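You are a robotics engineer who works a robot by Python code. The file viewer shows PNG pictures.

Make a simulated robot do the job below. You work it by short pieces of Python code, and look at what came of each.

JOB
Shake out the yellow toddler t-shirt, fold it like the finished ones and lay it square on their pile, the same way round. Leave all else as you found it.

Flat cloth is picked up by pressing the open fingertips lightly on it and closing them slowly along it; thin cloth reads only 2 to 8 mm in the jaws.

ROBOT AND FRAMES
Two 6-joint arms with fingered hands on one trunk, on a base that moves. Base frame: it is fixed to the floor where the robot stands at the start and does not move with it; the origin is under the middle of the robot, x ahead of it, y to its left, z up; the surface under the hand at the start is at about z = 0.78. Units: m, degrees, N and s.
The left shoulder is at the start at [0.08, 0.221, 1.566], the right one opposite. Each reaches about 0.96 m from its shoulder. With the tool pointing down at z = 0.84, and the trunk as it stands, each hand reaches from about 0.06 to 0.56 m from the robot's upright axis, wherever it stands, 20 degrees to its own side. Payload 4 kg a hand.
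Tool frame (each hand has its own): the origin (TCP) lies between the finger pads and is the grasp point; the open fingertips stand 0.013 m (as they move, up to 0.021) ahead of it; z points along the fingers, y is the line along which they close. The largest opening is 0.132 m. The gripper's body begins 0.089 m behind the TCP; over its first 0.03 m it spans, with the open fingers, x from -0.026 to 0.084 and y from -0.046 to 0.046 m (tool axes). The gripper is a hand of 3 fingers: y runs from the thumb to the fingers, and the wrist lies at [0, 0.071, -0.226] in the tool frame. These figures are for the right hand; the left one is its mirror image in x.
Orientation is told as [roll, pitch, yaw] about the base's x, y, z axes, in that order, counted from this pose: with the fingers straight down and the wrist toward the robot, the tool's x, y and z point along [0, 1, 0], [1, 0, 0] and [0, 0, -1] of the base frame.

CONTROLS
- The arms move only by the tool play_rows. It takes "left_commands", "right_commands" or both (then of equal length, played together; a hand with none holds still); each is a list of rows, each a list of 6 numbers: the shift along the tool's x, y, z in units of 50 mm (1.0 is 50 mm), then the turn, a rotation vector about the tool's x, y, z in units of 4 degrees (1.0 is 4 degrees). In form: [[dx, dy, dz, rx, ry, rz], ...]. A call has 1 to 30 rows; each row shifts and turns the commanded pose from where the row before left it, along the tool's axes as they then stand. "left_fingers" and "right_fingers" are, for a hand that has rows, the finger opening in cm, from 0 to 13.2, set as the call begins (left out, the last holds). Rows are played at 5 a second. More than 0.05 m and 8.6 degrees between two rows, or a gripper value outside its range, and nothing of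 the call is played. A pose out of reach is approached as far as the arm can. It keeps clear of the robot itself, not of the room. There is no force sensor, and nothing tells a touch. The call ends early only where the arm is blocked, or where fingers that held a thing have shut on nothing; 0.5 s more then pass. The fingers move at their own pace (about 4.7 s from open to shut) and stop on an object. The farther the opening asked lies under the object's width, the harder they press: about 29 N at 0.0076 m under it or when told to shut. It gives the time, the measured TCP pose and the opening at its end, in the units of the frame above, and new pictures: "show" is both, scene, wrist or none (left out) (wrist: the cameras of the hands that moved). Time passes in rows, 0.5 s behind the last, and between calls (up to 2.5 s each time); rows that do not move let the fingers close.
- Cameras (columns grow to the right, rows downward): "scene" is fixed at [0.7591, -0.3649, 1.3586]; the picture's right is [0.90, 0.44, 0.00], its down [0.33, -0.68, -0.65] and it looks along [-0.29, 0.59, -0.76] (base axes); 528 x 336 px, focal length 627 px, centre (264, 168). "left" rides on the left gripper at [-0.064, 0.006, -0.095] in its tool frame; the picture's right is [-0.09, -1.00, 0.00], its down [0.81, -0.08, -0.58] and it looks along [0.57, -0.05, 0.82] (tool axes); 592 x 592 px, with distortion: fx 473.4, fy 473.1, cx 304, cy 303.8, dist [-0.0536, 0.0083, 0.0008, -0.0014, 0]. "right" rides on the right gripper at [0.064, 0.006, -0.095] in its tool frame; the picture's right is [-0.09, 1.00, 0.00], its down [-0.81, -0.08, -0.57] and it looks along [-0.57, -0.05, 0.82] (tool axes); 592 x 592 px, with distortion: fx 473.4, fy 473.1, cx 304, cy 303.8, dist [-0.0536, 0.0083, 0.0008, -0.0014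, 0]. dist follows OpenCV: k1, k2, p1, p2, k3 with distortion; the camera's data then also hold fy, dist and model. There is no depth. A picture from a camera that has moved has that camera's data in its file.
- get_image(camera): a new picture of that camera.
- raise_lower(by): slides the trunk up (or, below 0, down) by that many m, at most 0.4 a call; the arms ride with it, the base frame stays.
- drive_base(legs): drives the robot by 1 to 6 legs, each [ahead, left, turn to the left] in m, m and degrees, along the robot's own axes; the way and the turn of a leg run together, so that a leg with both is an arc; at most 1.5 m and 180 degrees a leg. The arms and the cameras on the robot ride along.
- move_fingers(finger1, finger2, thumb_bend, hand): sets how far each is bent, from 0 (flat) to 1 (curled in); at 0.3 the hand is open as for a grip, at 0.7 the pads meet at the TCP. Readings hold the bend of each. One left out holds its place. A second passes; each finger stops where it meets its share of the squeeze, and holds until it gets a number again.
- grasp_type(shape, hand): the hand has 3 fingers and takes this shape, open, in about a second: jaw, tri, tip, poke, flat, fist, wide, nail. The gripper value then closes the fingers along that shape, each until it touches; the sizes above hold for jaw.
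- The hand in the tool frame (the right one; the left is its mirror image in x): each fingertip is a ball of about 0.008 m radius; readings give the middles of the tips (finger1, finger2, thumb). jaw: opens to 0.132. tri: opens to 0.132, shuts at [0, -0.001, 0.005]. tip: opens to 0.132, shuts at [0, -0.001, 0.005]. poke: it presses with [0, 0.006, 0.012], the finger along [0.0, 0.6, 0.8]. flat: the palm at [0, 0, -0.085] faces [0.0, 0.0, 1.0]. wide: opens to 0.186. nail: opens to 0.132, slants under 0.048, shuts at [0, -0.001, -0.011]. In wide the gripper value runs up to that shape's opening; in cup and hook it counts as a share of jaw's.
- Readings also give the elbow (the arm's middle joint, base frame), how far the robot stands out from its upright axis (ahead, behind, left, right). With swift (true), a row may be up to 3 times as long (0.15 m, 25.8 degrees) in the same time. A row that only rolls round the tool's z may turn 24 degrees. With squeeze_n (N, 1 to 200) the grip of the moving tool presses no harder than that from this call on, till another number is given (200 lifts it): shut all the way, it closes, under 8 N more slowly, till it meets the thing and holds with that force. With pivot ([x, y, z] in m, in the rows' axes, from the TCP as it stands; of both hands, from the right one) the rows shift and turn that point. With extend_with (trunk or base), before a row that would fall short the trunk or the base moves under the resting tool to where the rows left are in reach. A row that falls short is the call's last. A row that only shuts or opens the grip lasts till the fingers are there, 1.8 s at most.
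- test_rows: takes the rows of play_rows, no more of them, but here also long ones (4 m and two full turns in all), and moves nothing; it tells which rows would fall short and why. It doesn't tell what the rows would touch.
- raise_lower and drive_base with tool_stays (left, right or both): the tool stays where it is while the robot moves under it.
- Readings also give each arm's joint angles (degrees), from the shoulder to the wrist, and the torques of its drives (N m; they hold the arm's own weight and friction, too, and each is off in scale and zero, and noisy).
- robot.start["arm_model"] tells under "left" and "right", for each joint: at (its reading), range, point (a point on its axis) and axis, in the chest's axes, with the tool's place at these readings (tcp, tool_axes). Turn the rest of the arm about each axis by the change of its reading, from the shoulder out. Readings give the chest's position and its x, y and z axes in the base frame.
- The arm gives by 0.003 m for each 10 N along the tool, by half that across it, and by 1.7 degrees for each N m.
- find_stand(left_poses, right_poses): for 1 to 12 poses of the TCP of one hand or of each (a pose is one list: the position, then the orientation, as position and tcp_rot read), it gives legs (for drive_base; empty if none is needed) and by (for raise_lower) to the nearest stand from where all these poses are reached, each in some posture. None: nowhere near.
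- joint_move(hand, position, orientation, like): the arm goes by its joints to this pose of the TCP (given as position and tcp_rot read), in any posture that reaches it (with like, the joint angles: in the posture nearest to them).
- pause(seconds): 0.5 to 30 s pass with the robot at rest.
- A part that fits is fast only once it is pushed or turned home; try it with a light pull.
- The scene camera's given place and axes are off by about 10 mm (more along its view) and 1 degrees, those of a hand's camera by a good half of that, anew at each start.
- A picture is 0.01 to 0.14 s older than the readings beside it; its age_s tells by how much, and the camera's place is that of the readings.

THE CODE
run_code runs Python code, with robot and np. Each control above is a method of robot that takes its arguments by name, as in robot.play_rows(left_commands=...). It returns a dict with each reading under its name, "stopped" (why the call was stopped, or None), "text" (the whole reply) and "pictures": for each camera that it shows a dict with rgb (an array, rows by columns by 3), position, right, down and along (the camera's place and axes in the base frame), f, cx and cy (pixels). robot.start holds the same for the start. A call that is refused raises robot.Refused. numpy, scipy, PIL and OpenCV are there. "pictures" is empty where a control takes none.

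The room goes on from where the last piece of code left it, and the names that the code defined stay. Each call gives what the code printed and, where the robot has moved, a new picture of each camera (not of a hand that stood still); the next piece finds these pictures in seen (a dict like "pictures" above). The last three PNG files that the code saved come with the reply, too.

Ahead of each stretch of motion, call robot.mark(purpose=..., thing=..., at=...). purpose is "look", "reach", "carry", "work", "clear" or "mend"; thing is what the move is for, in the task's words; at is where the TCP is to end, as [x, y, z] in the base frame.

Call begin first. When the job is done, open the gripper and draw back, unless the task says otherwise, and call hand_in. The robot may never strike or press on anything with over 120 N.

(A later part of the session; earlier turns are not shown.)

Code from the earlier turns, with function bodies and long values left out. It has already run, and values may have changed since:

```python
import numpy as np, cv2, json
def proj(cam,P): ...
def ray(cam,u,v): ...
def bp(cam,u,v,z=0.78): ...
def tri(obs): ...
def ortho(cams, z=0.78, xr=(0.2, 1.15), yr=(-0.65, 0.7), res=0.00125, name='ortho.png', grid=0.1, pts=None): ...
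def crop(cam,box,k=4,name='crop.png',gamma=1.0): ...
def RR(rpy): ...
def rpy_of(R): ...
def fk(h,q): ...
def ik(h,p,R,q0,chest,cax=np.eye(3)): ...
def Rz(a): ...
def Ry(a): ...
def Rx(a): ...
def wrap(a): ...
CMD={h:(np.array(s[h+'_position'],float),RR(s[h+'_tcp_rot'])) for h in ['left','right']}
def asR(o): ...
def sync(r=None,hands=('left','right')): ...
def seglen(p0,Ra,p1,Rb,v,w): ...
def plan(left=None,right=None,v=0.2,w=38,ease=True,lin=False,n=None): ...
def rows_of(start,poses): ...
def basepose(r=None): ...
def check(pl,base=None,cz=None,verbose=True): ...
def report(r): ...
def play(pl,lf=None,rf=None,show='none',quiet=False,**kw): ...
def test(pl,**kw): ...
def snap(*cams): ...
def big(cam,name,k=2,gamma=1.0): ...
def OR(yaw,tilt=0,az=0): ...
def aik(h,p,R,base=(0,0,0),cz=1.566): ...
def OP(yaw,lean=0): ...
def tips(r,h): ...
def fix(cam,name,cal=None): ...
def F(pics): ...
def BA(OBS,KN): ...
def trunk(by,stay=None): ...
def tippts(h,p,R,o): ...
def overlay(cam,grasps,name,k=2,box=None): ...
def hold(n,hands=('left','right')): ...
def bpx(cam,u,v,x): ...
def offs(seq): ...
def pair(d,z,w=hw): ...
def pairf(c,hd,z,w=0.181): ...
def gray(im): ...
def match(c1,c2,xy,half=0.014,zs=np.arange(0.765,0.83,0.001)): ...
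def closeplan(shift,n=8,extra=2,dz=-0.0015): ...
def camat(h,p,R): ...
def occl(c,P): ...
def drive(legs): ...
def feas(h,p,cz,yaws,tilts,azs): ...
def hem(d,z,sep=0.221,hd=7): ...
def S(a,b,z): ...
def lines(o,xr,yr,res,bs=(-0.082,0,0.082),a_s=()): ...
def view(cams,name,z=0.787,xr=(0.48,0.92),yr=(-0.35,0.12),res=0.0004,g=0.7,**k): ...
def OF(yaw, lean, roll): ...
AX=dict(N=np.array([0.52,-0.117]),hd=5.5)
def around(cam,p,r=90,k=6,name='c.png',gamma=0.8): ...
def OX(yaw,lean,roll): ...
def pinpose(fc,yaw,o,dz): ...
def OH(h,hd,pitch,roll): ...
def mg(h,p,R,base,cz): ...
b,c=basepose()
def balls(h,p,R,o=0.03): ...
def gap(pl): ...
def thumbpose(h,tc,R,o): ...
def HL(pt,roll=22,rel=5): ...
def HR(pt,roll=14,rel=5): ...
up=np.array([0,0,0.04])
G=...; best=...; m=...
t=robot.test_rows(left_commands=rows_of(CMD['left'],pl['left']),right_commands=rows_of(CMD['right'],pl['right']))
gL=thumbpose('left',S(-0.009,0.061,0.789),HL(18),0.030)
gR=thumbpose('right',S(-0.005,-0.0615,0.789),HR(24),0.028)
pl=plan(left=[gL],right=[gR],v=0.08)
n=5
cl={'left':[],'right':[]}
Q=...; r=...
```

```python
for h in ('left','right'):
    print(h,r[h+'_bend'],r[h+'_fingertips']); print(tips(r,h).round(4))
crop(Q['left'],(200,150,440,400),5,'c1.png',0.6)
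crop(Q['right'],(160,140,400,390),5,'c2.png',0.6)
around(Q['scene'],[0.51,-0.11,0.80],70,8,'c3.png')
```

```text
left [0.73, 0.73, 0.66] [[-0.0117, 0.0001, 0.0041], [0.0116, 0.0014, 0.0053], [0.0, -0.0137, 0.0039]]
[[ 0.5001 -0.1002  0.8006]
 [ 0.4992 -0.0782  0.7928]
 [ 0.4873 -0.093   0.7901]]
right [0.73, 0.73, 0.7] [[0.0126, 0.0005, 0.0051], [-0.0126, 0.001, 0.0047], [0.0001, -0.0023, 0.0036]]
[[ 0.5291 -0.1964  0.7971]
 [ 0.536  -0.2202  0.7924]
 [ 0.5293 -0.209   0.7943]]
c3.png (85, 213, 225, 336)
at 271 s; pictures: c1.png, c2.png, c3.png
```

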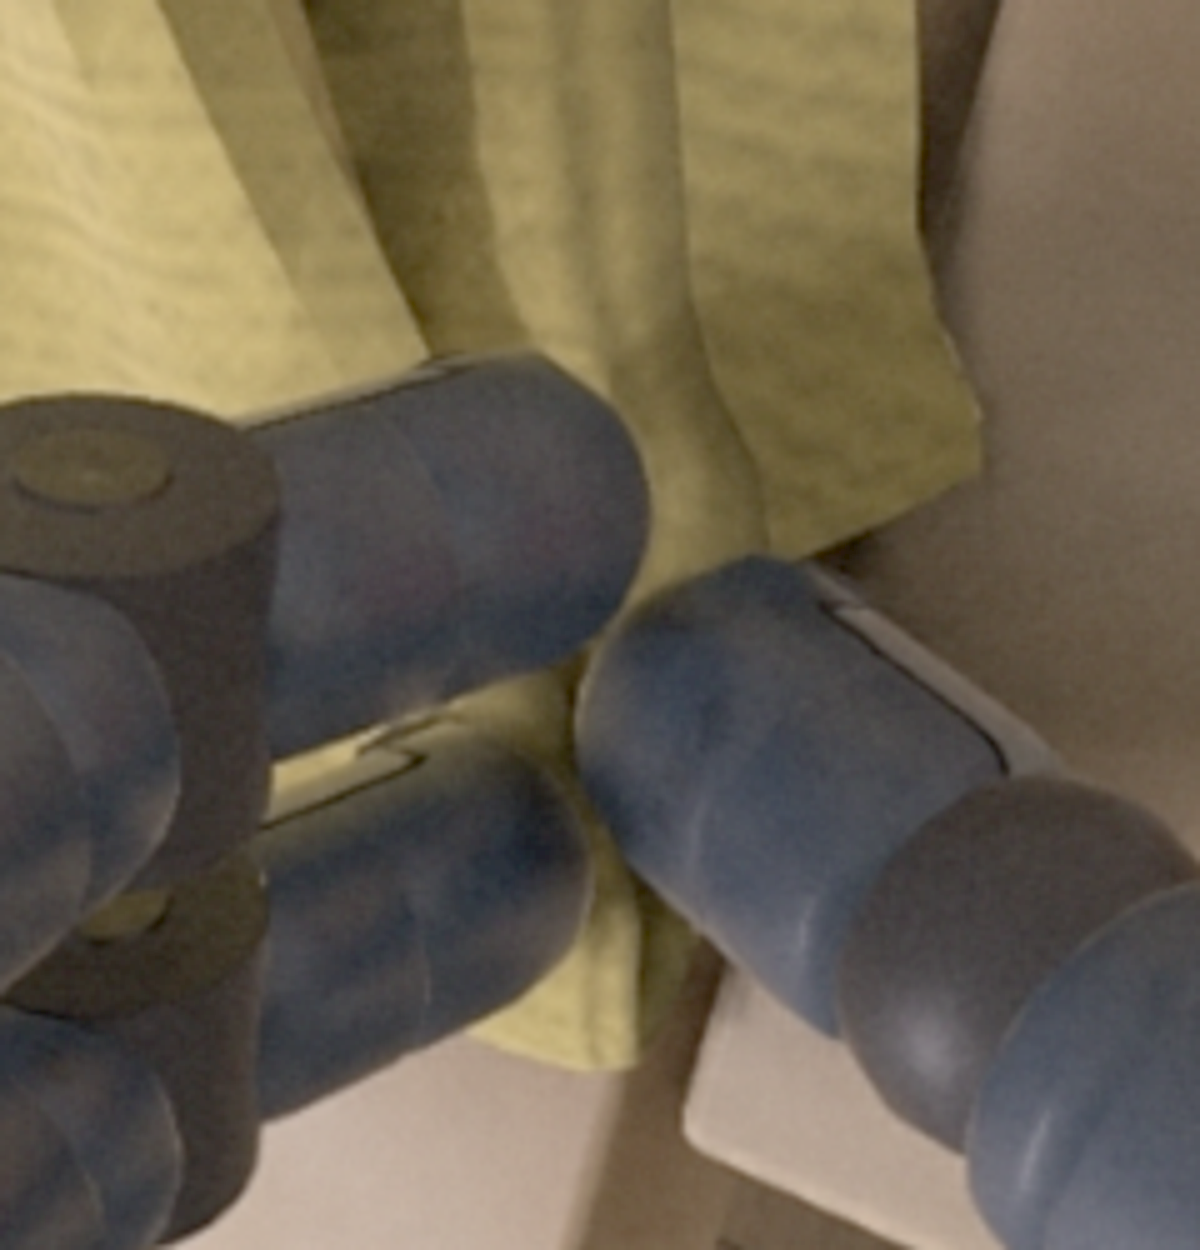

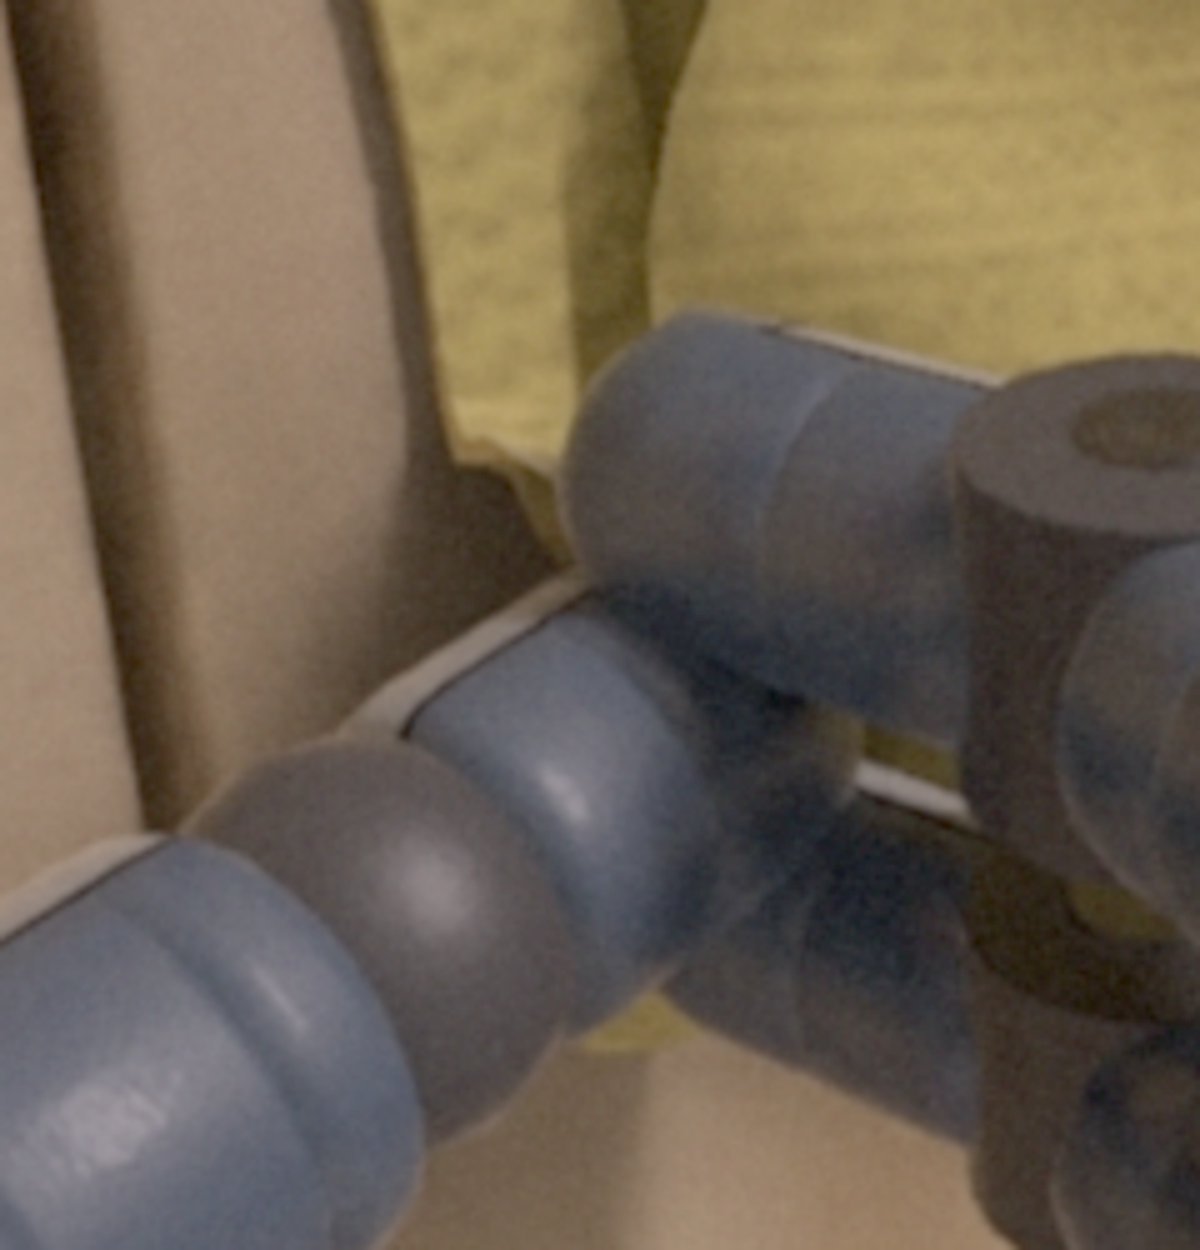

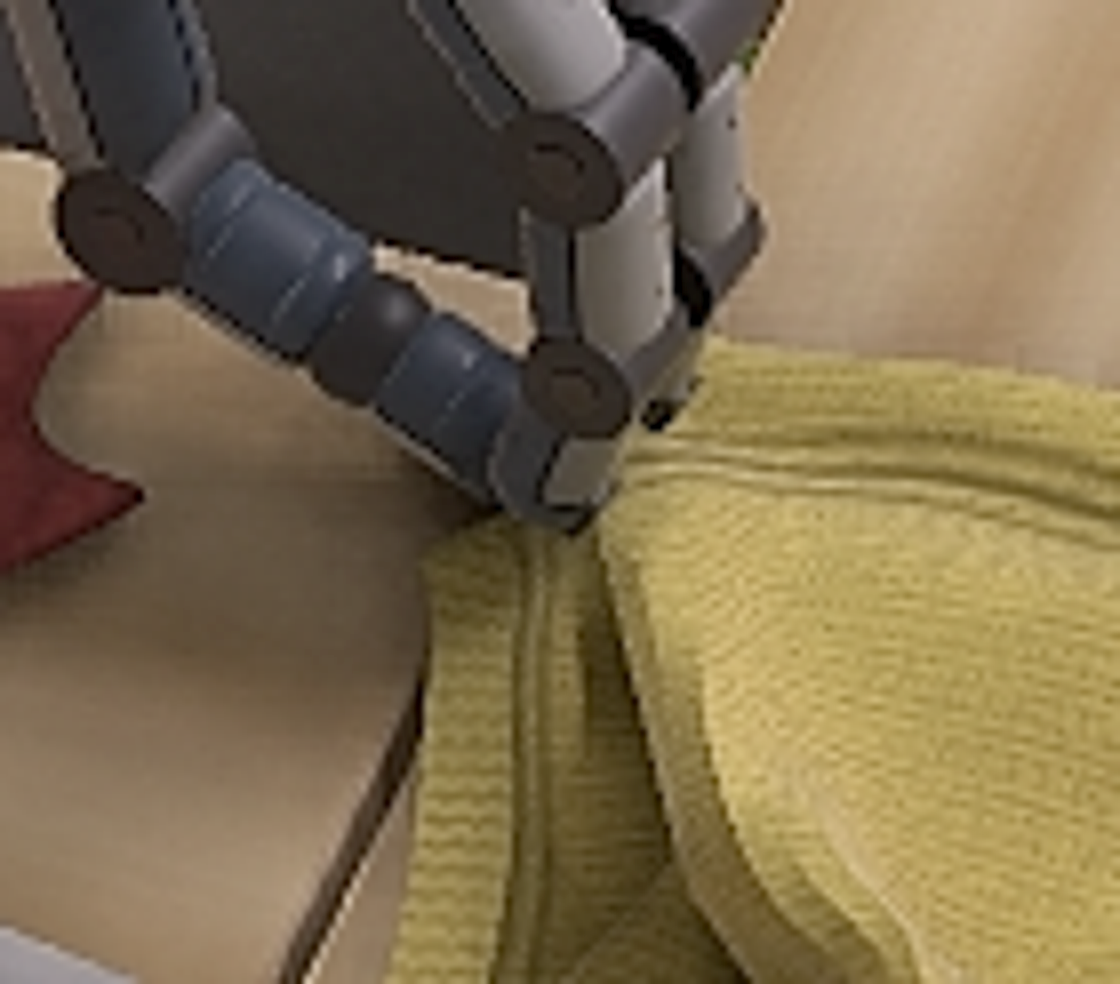

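```python
for cz in (1.51,1.53,1.55):
    print(cz,[round(mg('right',S(0.022,-0.062,0.799),HR(pt),b,cz),1) for pt in (4,6,8,11)],[round(mg('left',S(0.015,0.062,0.799),HL(pt),b,cz),1) for pt in (6,8)],
      'top',[round(mg('right',S(0.175,-0.062,0.945),HR(pt),b,cz),1) for pt in (25,35)],'desc',[round(mg(h,S(0.27,s*0.062,0.90),f(pt),b,cz),1) for h,s,f in (('right',-1,HR),('left',1,HL)) for pt in (25,40)])
pl=plan(left=[(CMD['left'][0]+[0,0,0.028],HL(22))],right=[(CMD['right'][0]+[0,0,0.028],HR(30))],v=0.06)
print(gap(pl))
if check(pl)>2:
    robot.mark(purpose='mend',thing='yellow t-shirt, pinch both shoulders anew',at=[0.50,-0.087,0.80])
    r=play({h:v[:2] for h,v in pl.items()},quiet=True)
    r=play({h:v[2:] for h,v in pl.items()},lf=3.0,rf=3.0,quiet=True)
    r=trunk(0.10,'both')
    P=snap('scene','left','right'); Q=F(P)
```

```text
1.51 [-0.7, 0.7, 2.2, 4.6] [35.7, 37.0] top [-4.9, 4.6] desc [8.9, 21.3, 27.9, 38.4]
1.53 [3.1, 4.4, 5.9, 8.1] [38.7, 40.0] top [-1.6, 7.9] desc [12.6, 24.8, 31.3, 42.0]
1.55 [7.0, 8.3, 9.7, 11.9] [41.9, 43.2] top [1.7, 11.2] desc [16.5, 28.4, 35.0, 45.7]
[0.009 0.009 0.01  0.011]
left 4 rows; min margin 31.4 at 3 [-53.  -3.   0.  96.  24. -84.  59.] end [-53.  -3.   0.  96.  24. -84.  59.]
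right 4 rows; min margin 7.1 at 3 [  23.  -16.    0.  110.    4. -108.  -39.] end [  23.  -16.    0.  110.    4. -108.  -39.]
t 276.3 stopped None base [0.1586, 0.0584, -0.2] cz 1.5403
  left [0.4986, -0.0891, 0.8255] [-21.8, -22.2, 18.4] open 0.0296 err mm [-0.1 -1.6 -0.4] q [-53.1, 0.7, 0.0, 75.3, 25.5, -67.6, 52.0]
  right [0.5308, -0.2095, 0.8251] [13.9, -29.9, 8.6] open 0.0287 err mm [ 0.8  0.1 -0.3] q [22.9, -13.4, 0.0, 90.1, 3.3, -91.4, -40.0]
at 276 s; pictures: scene, right, left
```

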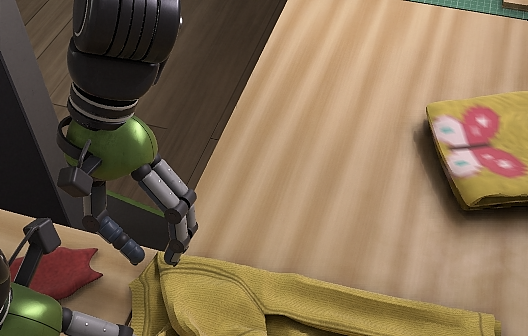

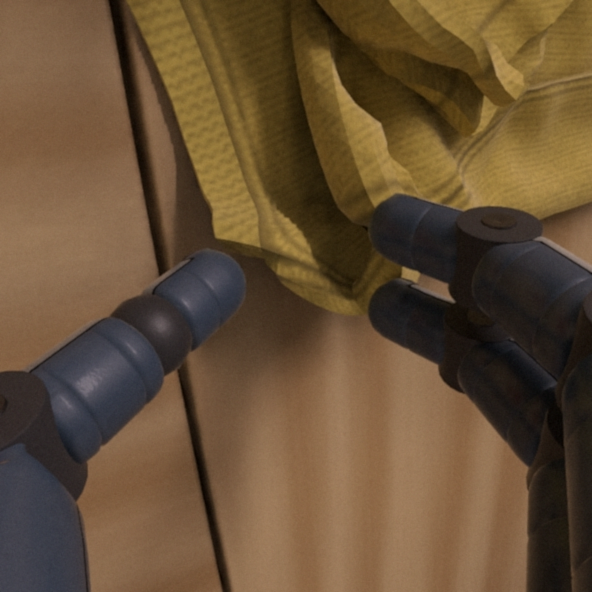

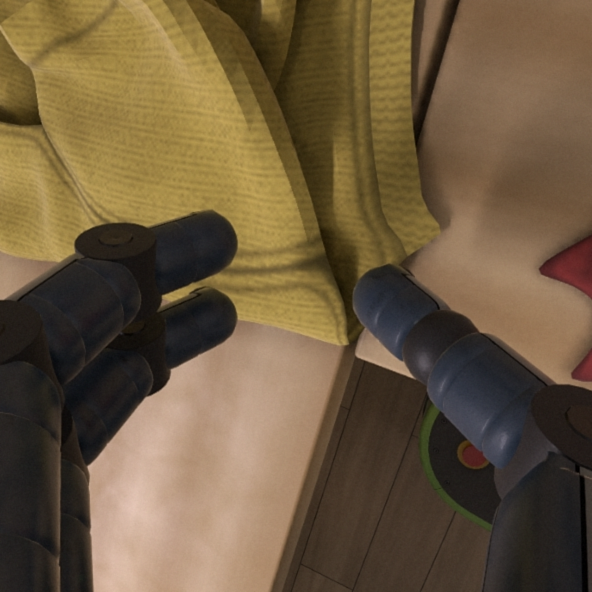

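```python
view([Q['left']],'vl.png',0.787,(0.45,0.62),(-0.18,-0.02),0.00018)
view([Q['right']],'vr.png',0.787,(0.47,0.64),(-0.28,-0.12),0.00018)
crop(Q['right'],(100,0,592,400),3,'c2.png',0.6)
def ab(p):
    d=np.array(p[:2])-AX['N']; hd=np.radians(AX['hd']); return np.round([d@[np.cos(hd),np.sin(hd)],d@[-np.sin(hd),np.cos(hd)]],4)
for n,uv in [('neck R',(213,238)),('seam',(262,256)),('seam',(282,285)),('seam',(320,305)),('corner',(360,316)),('sleeve edge',(368,226)),('sleeve edge',(320,170))]:
    print(n,[ab(bp(Q['right'],*uv,z)) for z in (0.785,0.795,0.805)])
for n,uv in [('neck L',(440,230)),('seam',(408,255)),('seam',(362,330)),('corner',(347,345))]:
    print(n,[ab(bp(Q['left'],*uv,z)) for z in (0.785,0.795)])
```

```text
neck R [array([ 0.0096, -0.0552]), array([ 0.0068, -0.0527]), array([ 0.004 , -0.0503])]
seam [array([ 0.0237, -0.0651]), array([ 0.0198, -0.0619]), array([ 0.016 , -0.0587])]
seam [array([ 0.0285, -0.0766]), array([ 0.0243, -0.0726]), array([ 0.0201, -0.0685])]
seam [array([ 0.0412, -0.0884]), array([ 0.0361, -0.0835]), array([ 0.031 , -0.0786])]
corner [array([ 0.057 , -0.0985]), array([ 0.0507, -0.0929]), array([ 0.0444, -0.0872])]
sleeve edge [array([ 0.0649, -0.0661]), array([ 0.058 , -0.0628]), array([ 0.0511, -0.0596])]
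sleeve edge [array([ 0.049 , -0.0434]), array([ 0.0432, -0.0418]), array([ 0.0375, -0.0402])]
neck L [array([-0.0115,  0.0407]), array([-0.0121,  0.0401])]
seam [array([-0.0039,  0.05  ]), array([-0.0051,  0.0488])]
seam [array([0.0051, 0.0769]), array([0.0034, 0.0739])]
corner [array([0.009 , 0.0833]), array([0.0069, 0.0798])]
at 276 s; pictures: vl.png, vr.png, c2.png
```

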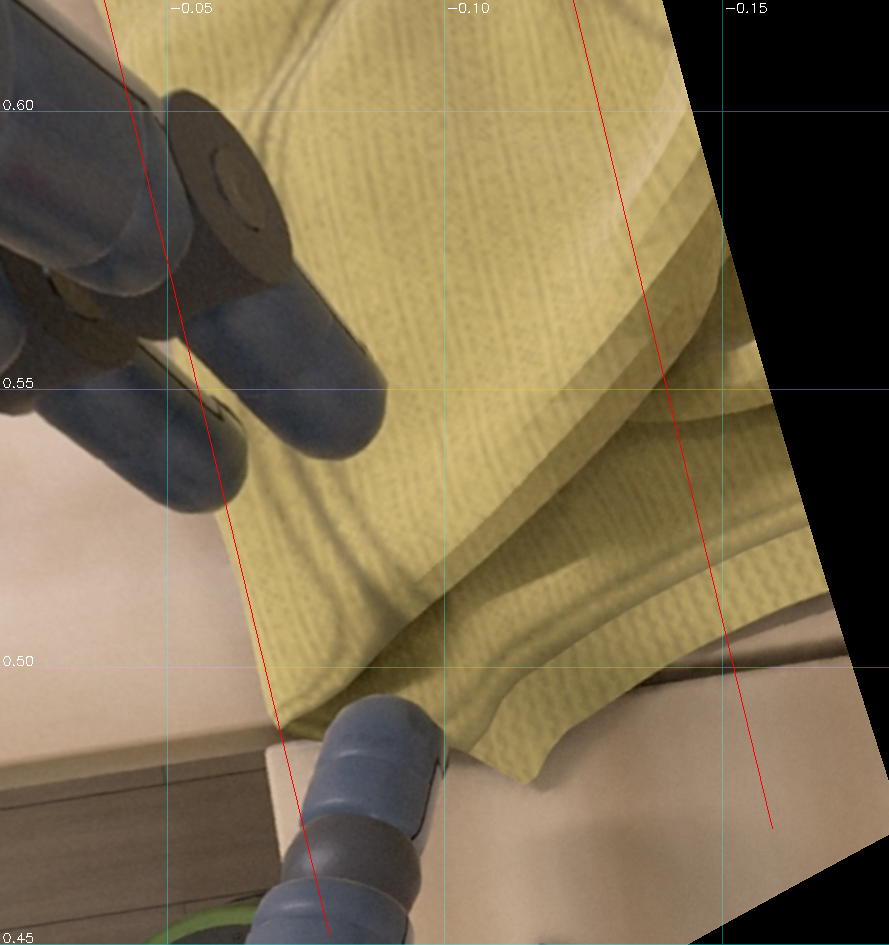

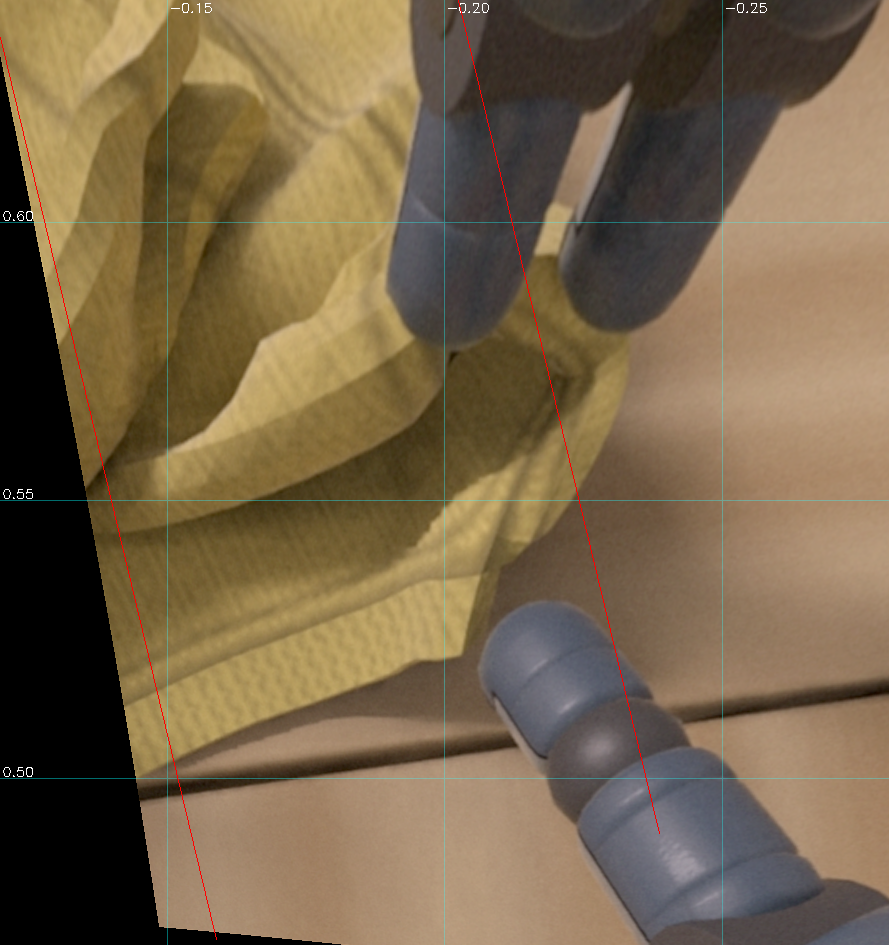

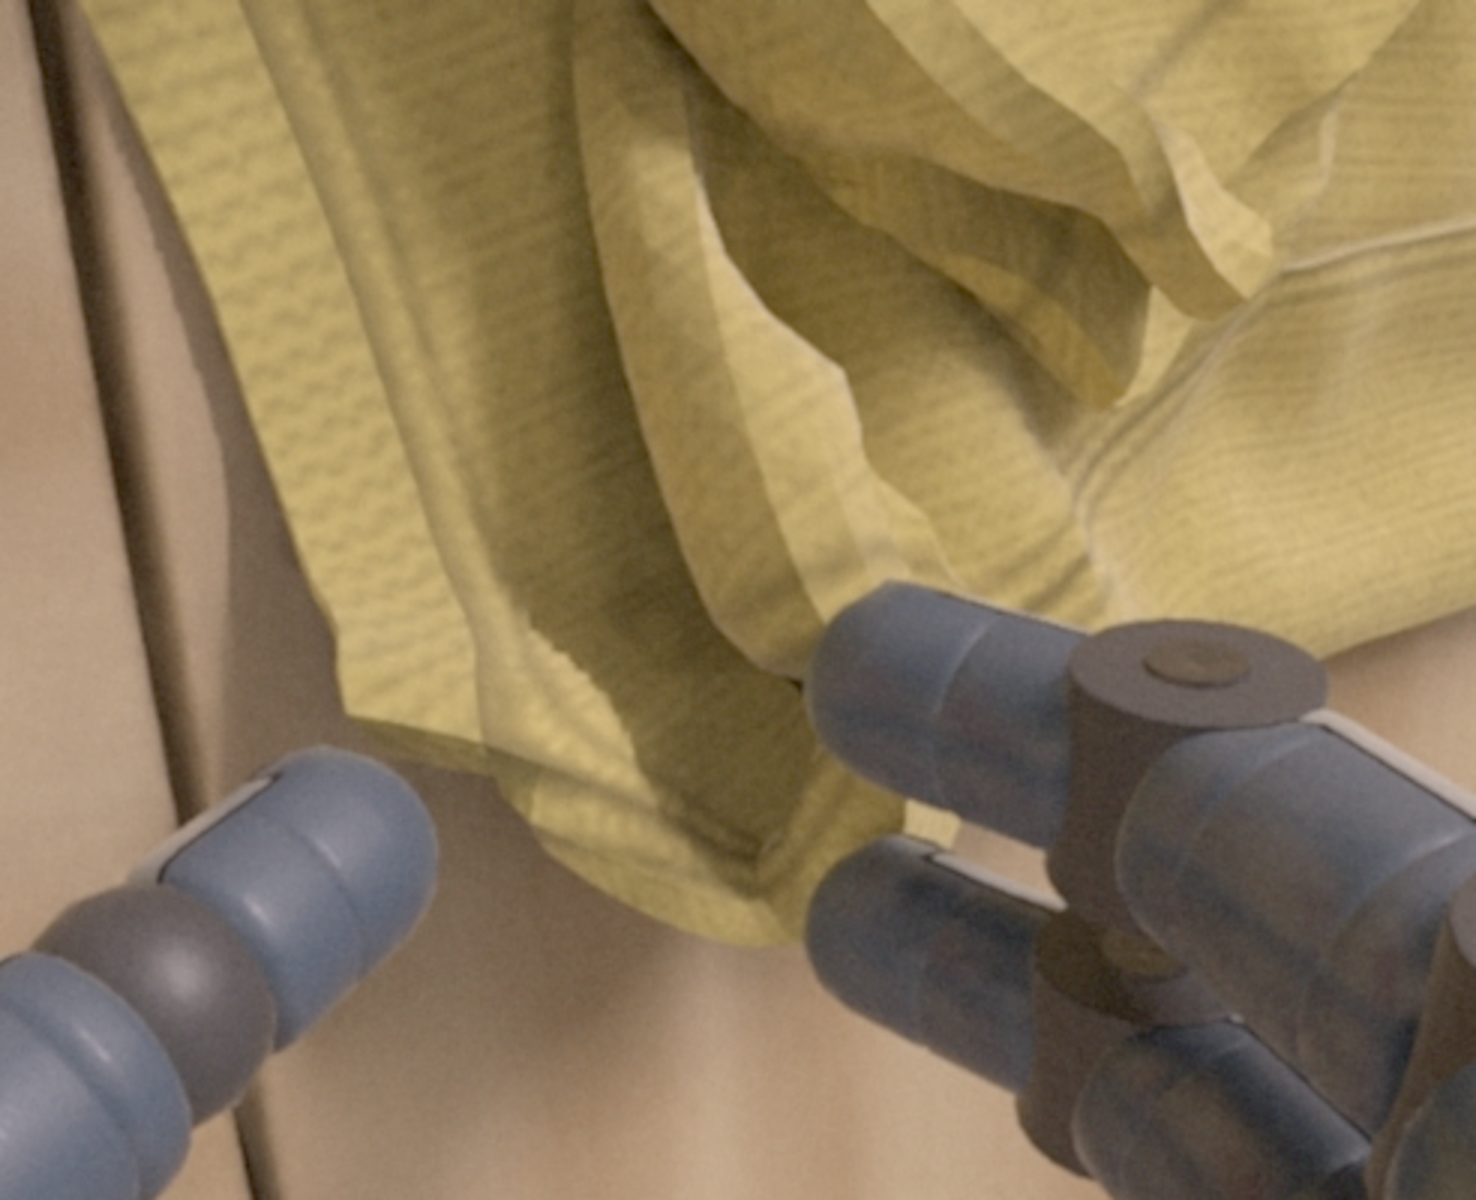

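```python
Qold=Q
aL=thumbpose('left',S(-0.012,0.062,0.818),HL(9),0.031)
aR=thumbpose('right',S(0.004,-0.066,0.836),HR(12),0.044)
pl=plan(left=[aL],right=[aR],v=0.06,w=25)
print(gap(pl))
if check(pl)>2 and gap(pl).min()>0.005:
    r=play({h:v[:2] for h,v in pl.items()},quiet=True)
    r=play({h:v[2:] for h,v in pl.items()},lf=3.1,rf=4.4)
    P=snap('scene','left','right'); Q=F(P)
    gL=thumbpose('left',S(-0.012,0.062,0.790),HL(8.5),0.031); gR=thumbpose('right',S(0.004,-0.066,0.790),HR(6),0.044)
    overlay(Q['left'],[('left',*gL,0.031)],'ovl.png',2)
    overlay(Q['right'],[('right',*gR,0.044)],'ovr.png',2)
```

```text
[0.012 0.015 0.019 0.024 0.028]
left 5 rows; min margin 38.2 at 4 [-46.   3.   0.  73.  38. -77.  45.] end [-46.   3.   0.  73.  38. -77.  45.]
right 5 rows; min margin 2.5 at 4 [  16.   -2.    0.   84.   -2. -112.  -31.] end [  16.   -2.    0.   84.   -2. -112.  -31.]
t 278.5 stopped None base [0.1587, 0.0584, -0.2] cz 1.5403
  left [0.4955, -0.0869, 0.8255] [-21.8, -9.1, 18.5] open 0.0296 err mm [-0.3 -1.3  0. ] q [-46.1, 3.2, 0.0, 72.0, 37.6, -76.2, 45.5]
  right [0.5485, -0.2118, 0.8467] [13.9, -12.0, 8.5] open 0.0423 err mm [-0.1  0.   0.5] q [16.1, -2.6, 0.0, 84.2, -2.0, -112.1, -31.2]
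at 279 s; pictures: scene, right, left, ovl.png, ovr.png
```

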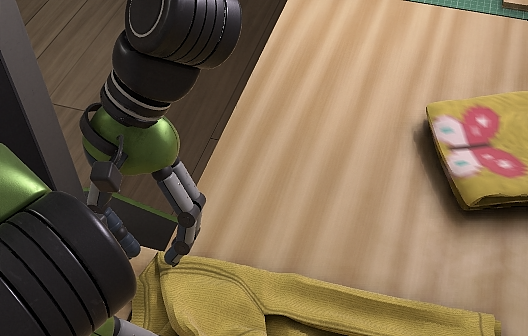

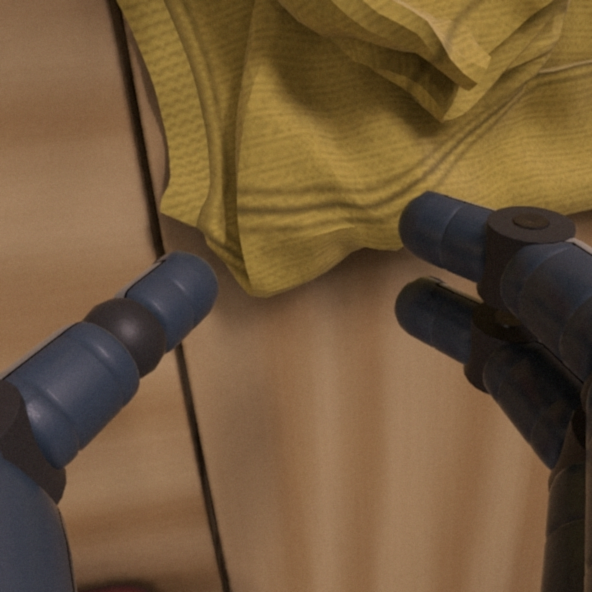

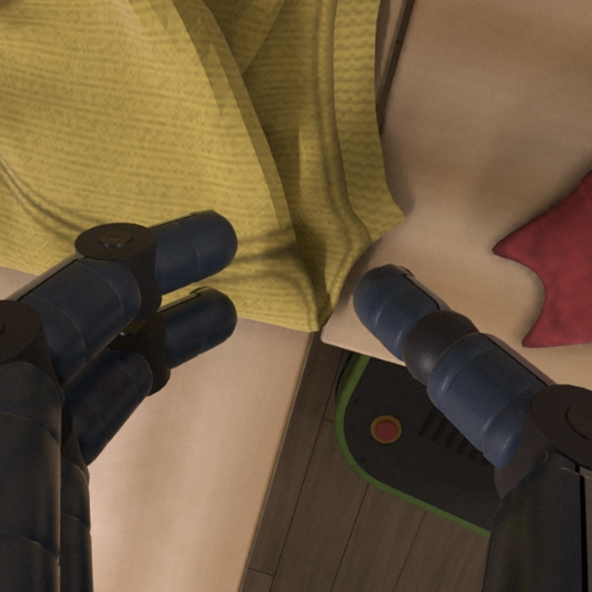

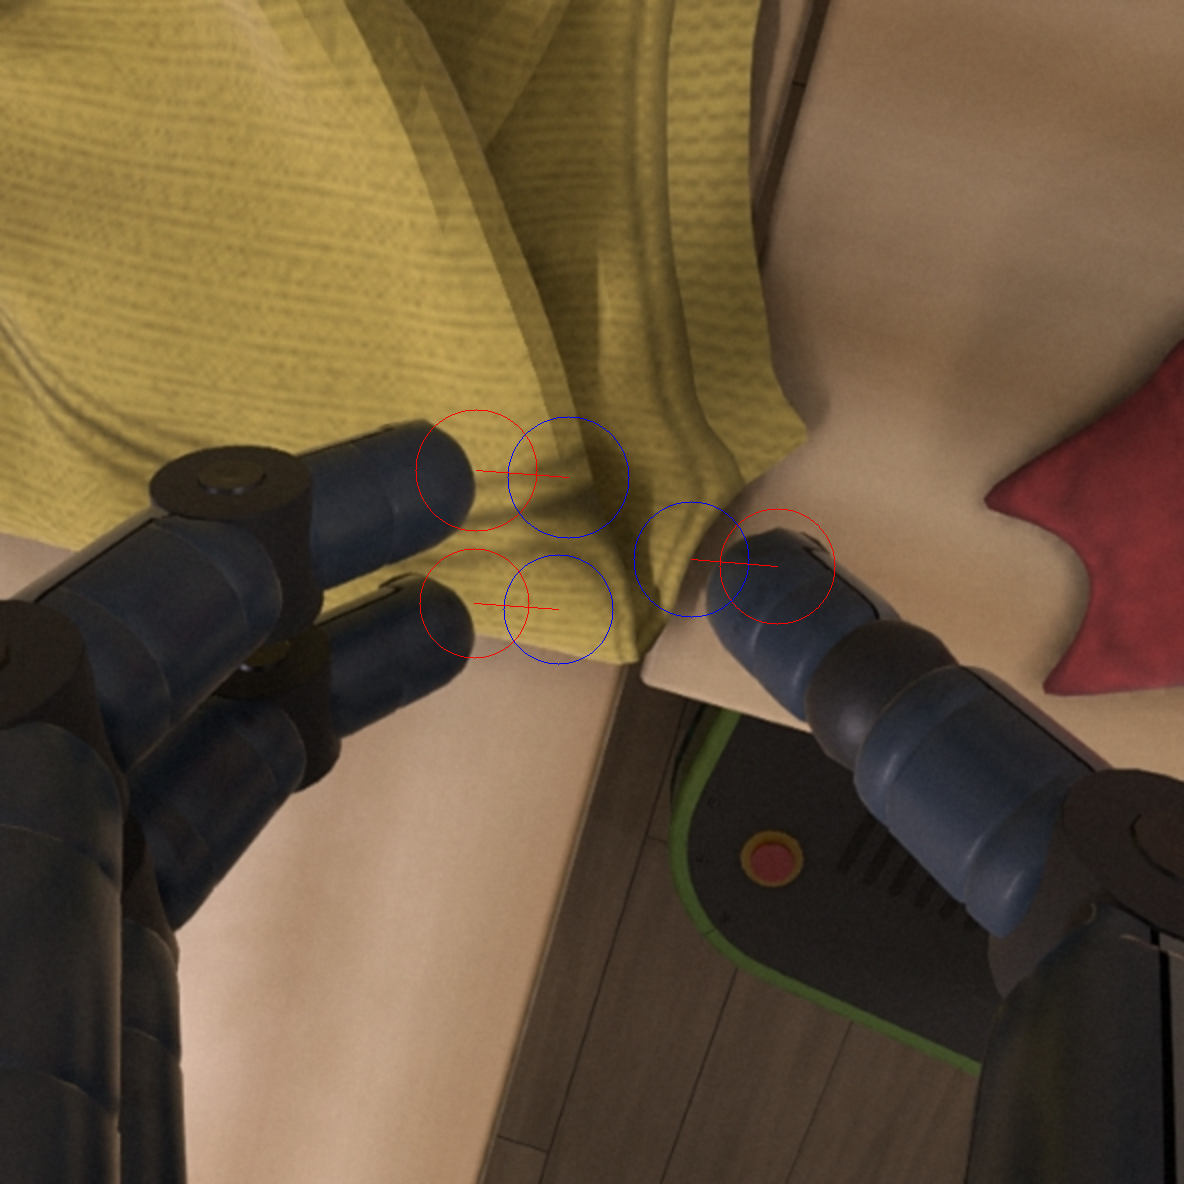

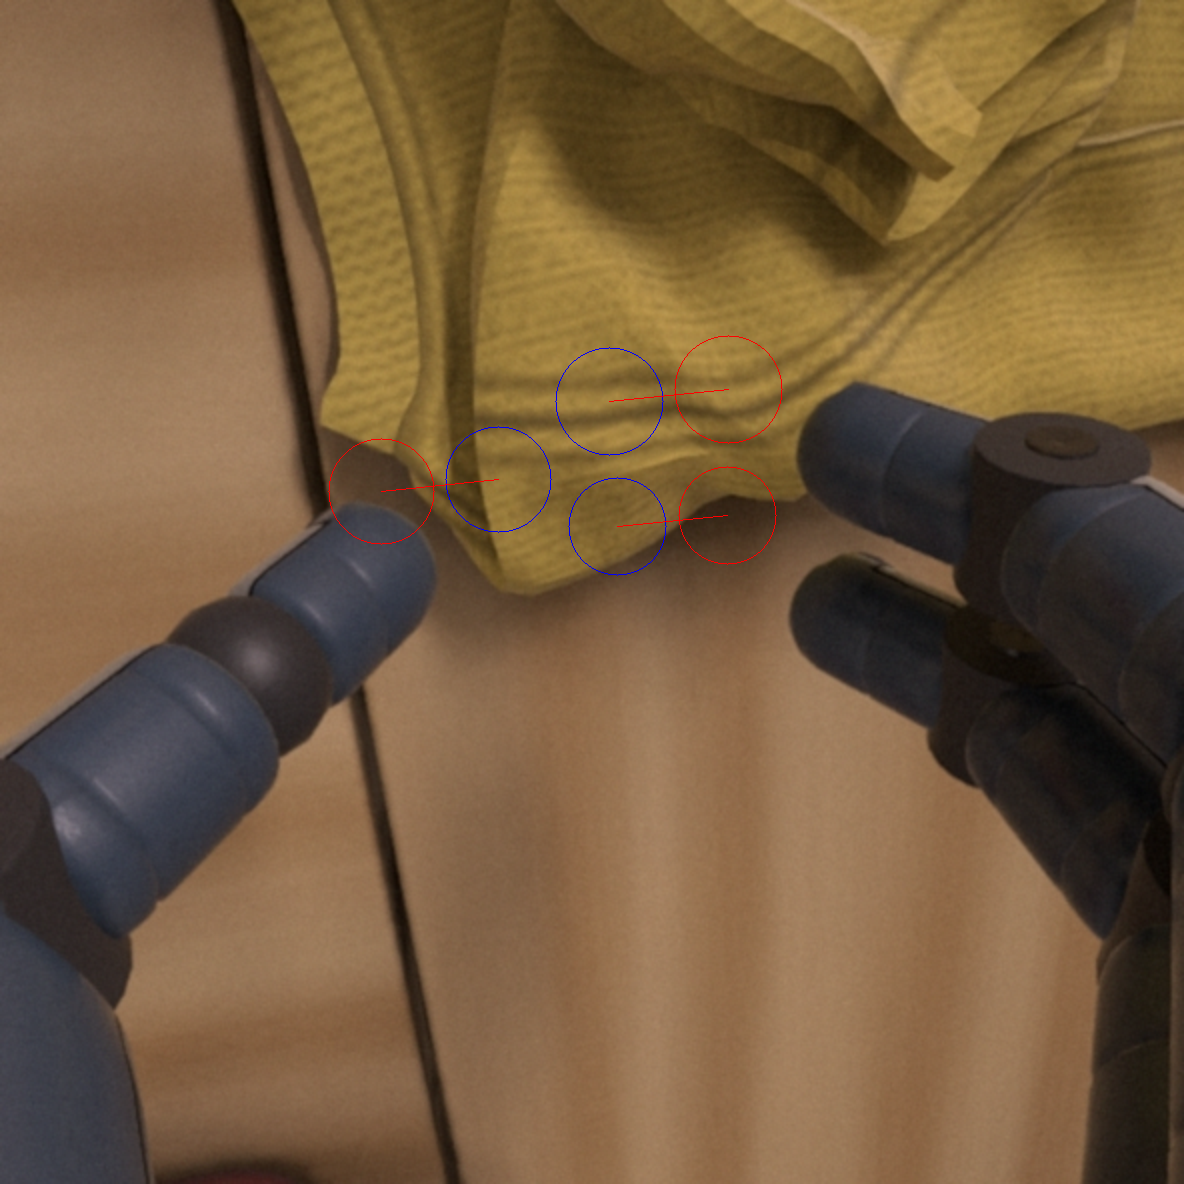

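```python
def fitpitch(h,tc,o,zf,roll,rel):
    f=HL if h=='left' else HR
    best=min(np.arange(0,35,0.25),key=lambda pt:abs(tippts(h,*thumbpose(h,tc,f(pt,roll,rel),o),o)[:2,2].min()-zf))
    return thumbpose(h,tc,f(best,roll,rel),o),best
o0=0.031
gL,ptl=fitpitch('left',S(-0.011,0.0605,0.7897),o0,0.7912,20,0)
gR,ptr=fitpitch('right',S(-0.001,-0.0625,0.7897),o0,0.7912,12,-2)
print(ptl,ptr,tippts('left',*gL,o0).round(4),tippts('right',*gR,o0).round(4))
pl=plan(left=[gL],right=[gR],v=0.07)
n=6; cl={'left':[],'right':[]}
for i in range(n+2):
    f=min(1,(i+1)/n); o=o0*(1-f)
    cl['left'].append(fitpitch('left',S(-0.011+0.004*f,0.0605,0.7897+0.001*f),o,0.7912,20,0)[0])
    cl['right'].append(fitpitch('right',S(-0.001+0.004*f,-0.0625,0.7897+0.001*f),o,0.7912,12,-2)[0])
print(gap(pl),gap(cl))
print([np.round(np.degrees(np.arcsin(R[2,1])),1) for p,R in cl['left']],[np.round(np.degrees(np.arcsin(R[2,1])),1) for p,R in cl['right']])
overlay(Q['left'],[('left',*gL,o0)],'ovl.png',2); overlay(Q['right'],[('right',*gR,o0)],'ovr.png',2)
print(check(pl),check(cl))
```

```text
7.75 6.0 [[ 0.5195 -0.0738  0.7912]
 [ 0.5237 -0.096   0.7993]
 [ 0.4762 -0.0957  0.7894]] [[ 0.5563 -0.1888  0.7962]
 [ 0.563  -0.2113  0.7913]
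 [ 0.5146 -0.2126  0.7893]]
[0.025 0.02  0.016 0.011 0.009] [0.009 0.01  0.01  0.011 0.011 0.012 0.012 0.012]
[np.float64(8.5), np.float64(9.5), np.float64(10.5), np.float64(12.2), np.float64(14.5), np.float64(18.2), np.float64(18.2), np.float64(18.2)] [np.float64(6.5), np.float64(7.0), np.float64(7.7), np.float64(9.0), np.float64(10.5), np.float64(13.2), np.float64(13.2), np.float64(13.2)]
left 5 rows; min margin 38.0 at 2 [-45.   6.   0.  66.  38. -77.  41.] end [-45.   8.   0.  62.  38. -77.  39.]
right 5 rows; min margin 3.1 at 0 [  15.   -2.    0.   83.   -3. -112.  -32.] end [  12.    2.    0.   70.   -7. -107.  -33.]
left 8 rows; min margin 38.6 at 0 [-46.   8.   0.  62.  37. -76.  39.] end [-52.   3.   0.  68.  29. -69.  46.]
right 8 rows; min margin 8.1 at 0 [  12.    1.    0.   71.   -7. -107.  -33.] end [  15.   -4.    0.   78.   -6. -102.  -36.]
3.1055729788172215 8.083887520189137
at 279 s; pictures: ovl.png, ovr.png
```

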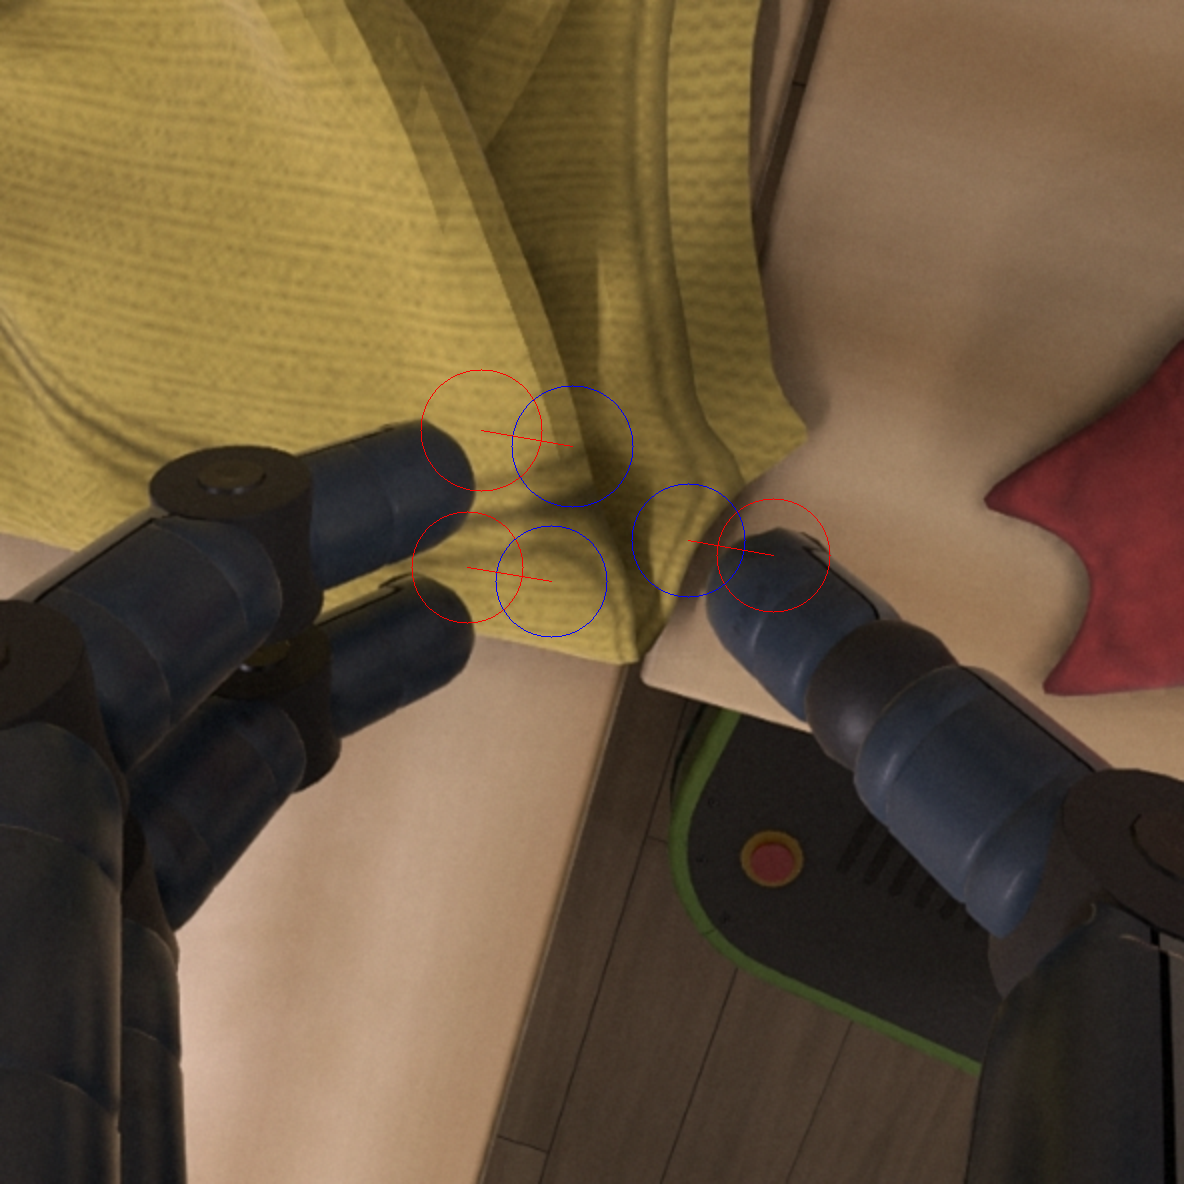

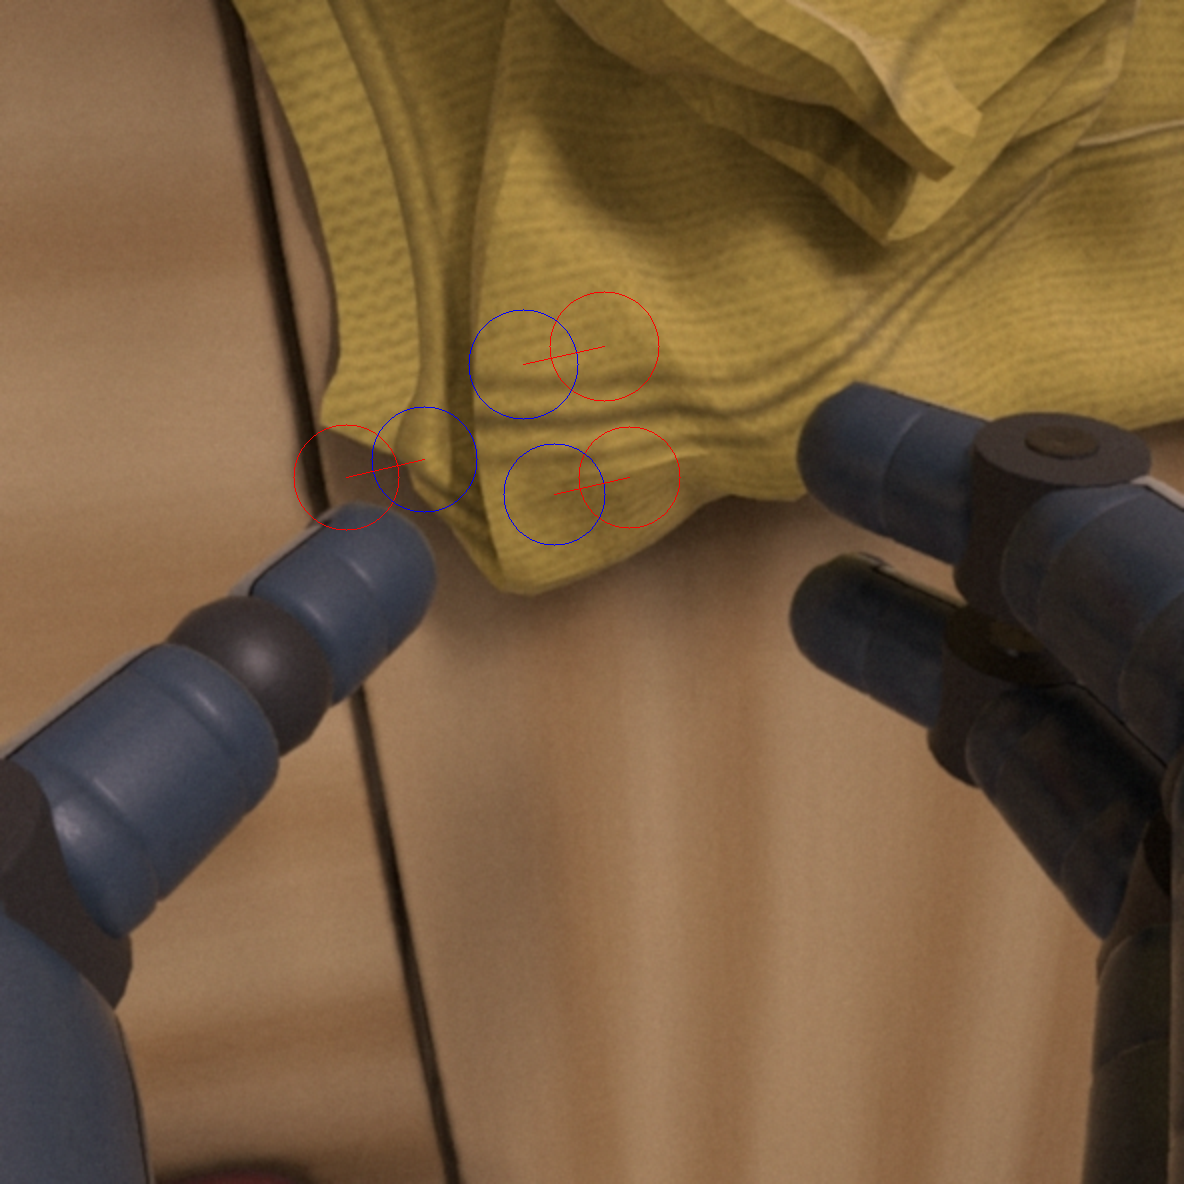

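```python
r=play(pl,lf=3.1,rf=3.1)
r=play(cl,lf=0,rf=0)
for h in ('left','right'): print(h,r[h+'_bend'],r[h+'_fingertips'])
P=snap('scene','left','right'); Q=F(P)
crop(Q['left'],(200,150,440,400),4,'c1.png',0.6)
crop(Q['right'],(160,140,400,390),4,'c2.png',0.6)
```

```text
t 280.2 stopped None base [0.1586, 0.0584, -0.2] cz 1.5405
  left [0.4976, -0.09, 0.7983] [-20.1, -7.8, 13.6] open 0.0302 err mm [-0.4 -1.1  1.6] q [-45.3, 8.3, 0.0, 61.0, 37.9, -76.4, 38.8]
  right [0.5372, -0.2073, 0.7978] [11.7, -6.0, 15.8] open 0.0302 err mm [0.3 0.1 1.6] q [11.9, 1.8, 0.0, 70.3, -7.5, -106.8, -32.5]
t 282.4 stopped None base [0.1586, 0.0584, -0.2] cz 1.5404
  left [0.4864, -0.0936, 0.7979] [-20.1, -18.0, 13.5] open 0.0 err mm [ 0.5 -1.8  0.8] q [-52.2, 4.0, 0.0, 67.0, 29.7, -68.6, 45.3]
  right [0.5255, -0.2102, 0.7983] [11.8, -13.1, 15.8] open 0.0 err mm [0.2 0.6 1.7] q [15.2, -4.1, 0.0, 77.6, -6.0, -101.6, -36.3]
left [0.72, 0.7, 0.7] [[-0.0123, 0.0031, 0.004], [0.0117, 0.0085, 0.0049], [0.0, -0.003, 0.0031]]
right [0.7, 0.71, 0.7] [[0.0119, 0.0066, 0.0063], [-0.0121, 0.007, 0.0038], [0.0, -0.0058, 0.0038]]
at 282 s; pictures: scene, right, left, c1.png, c2.png
```

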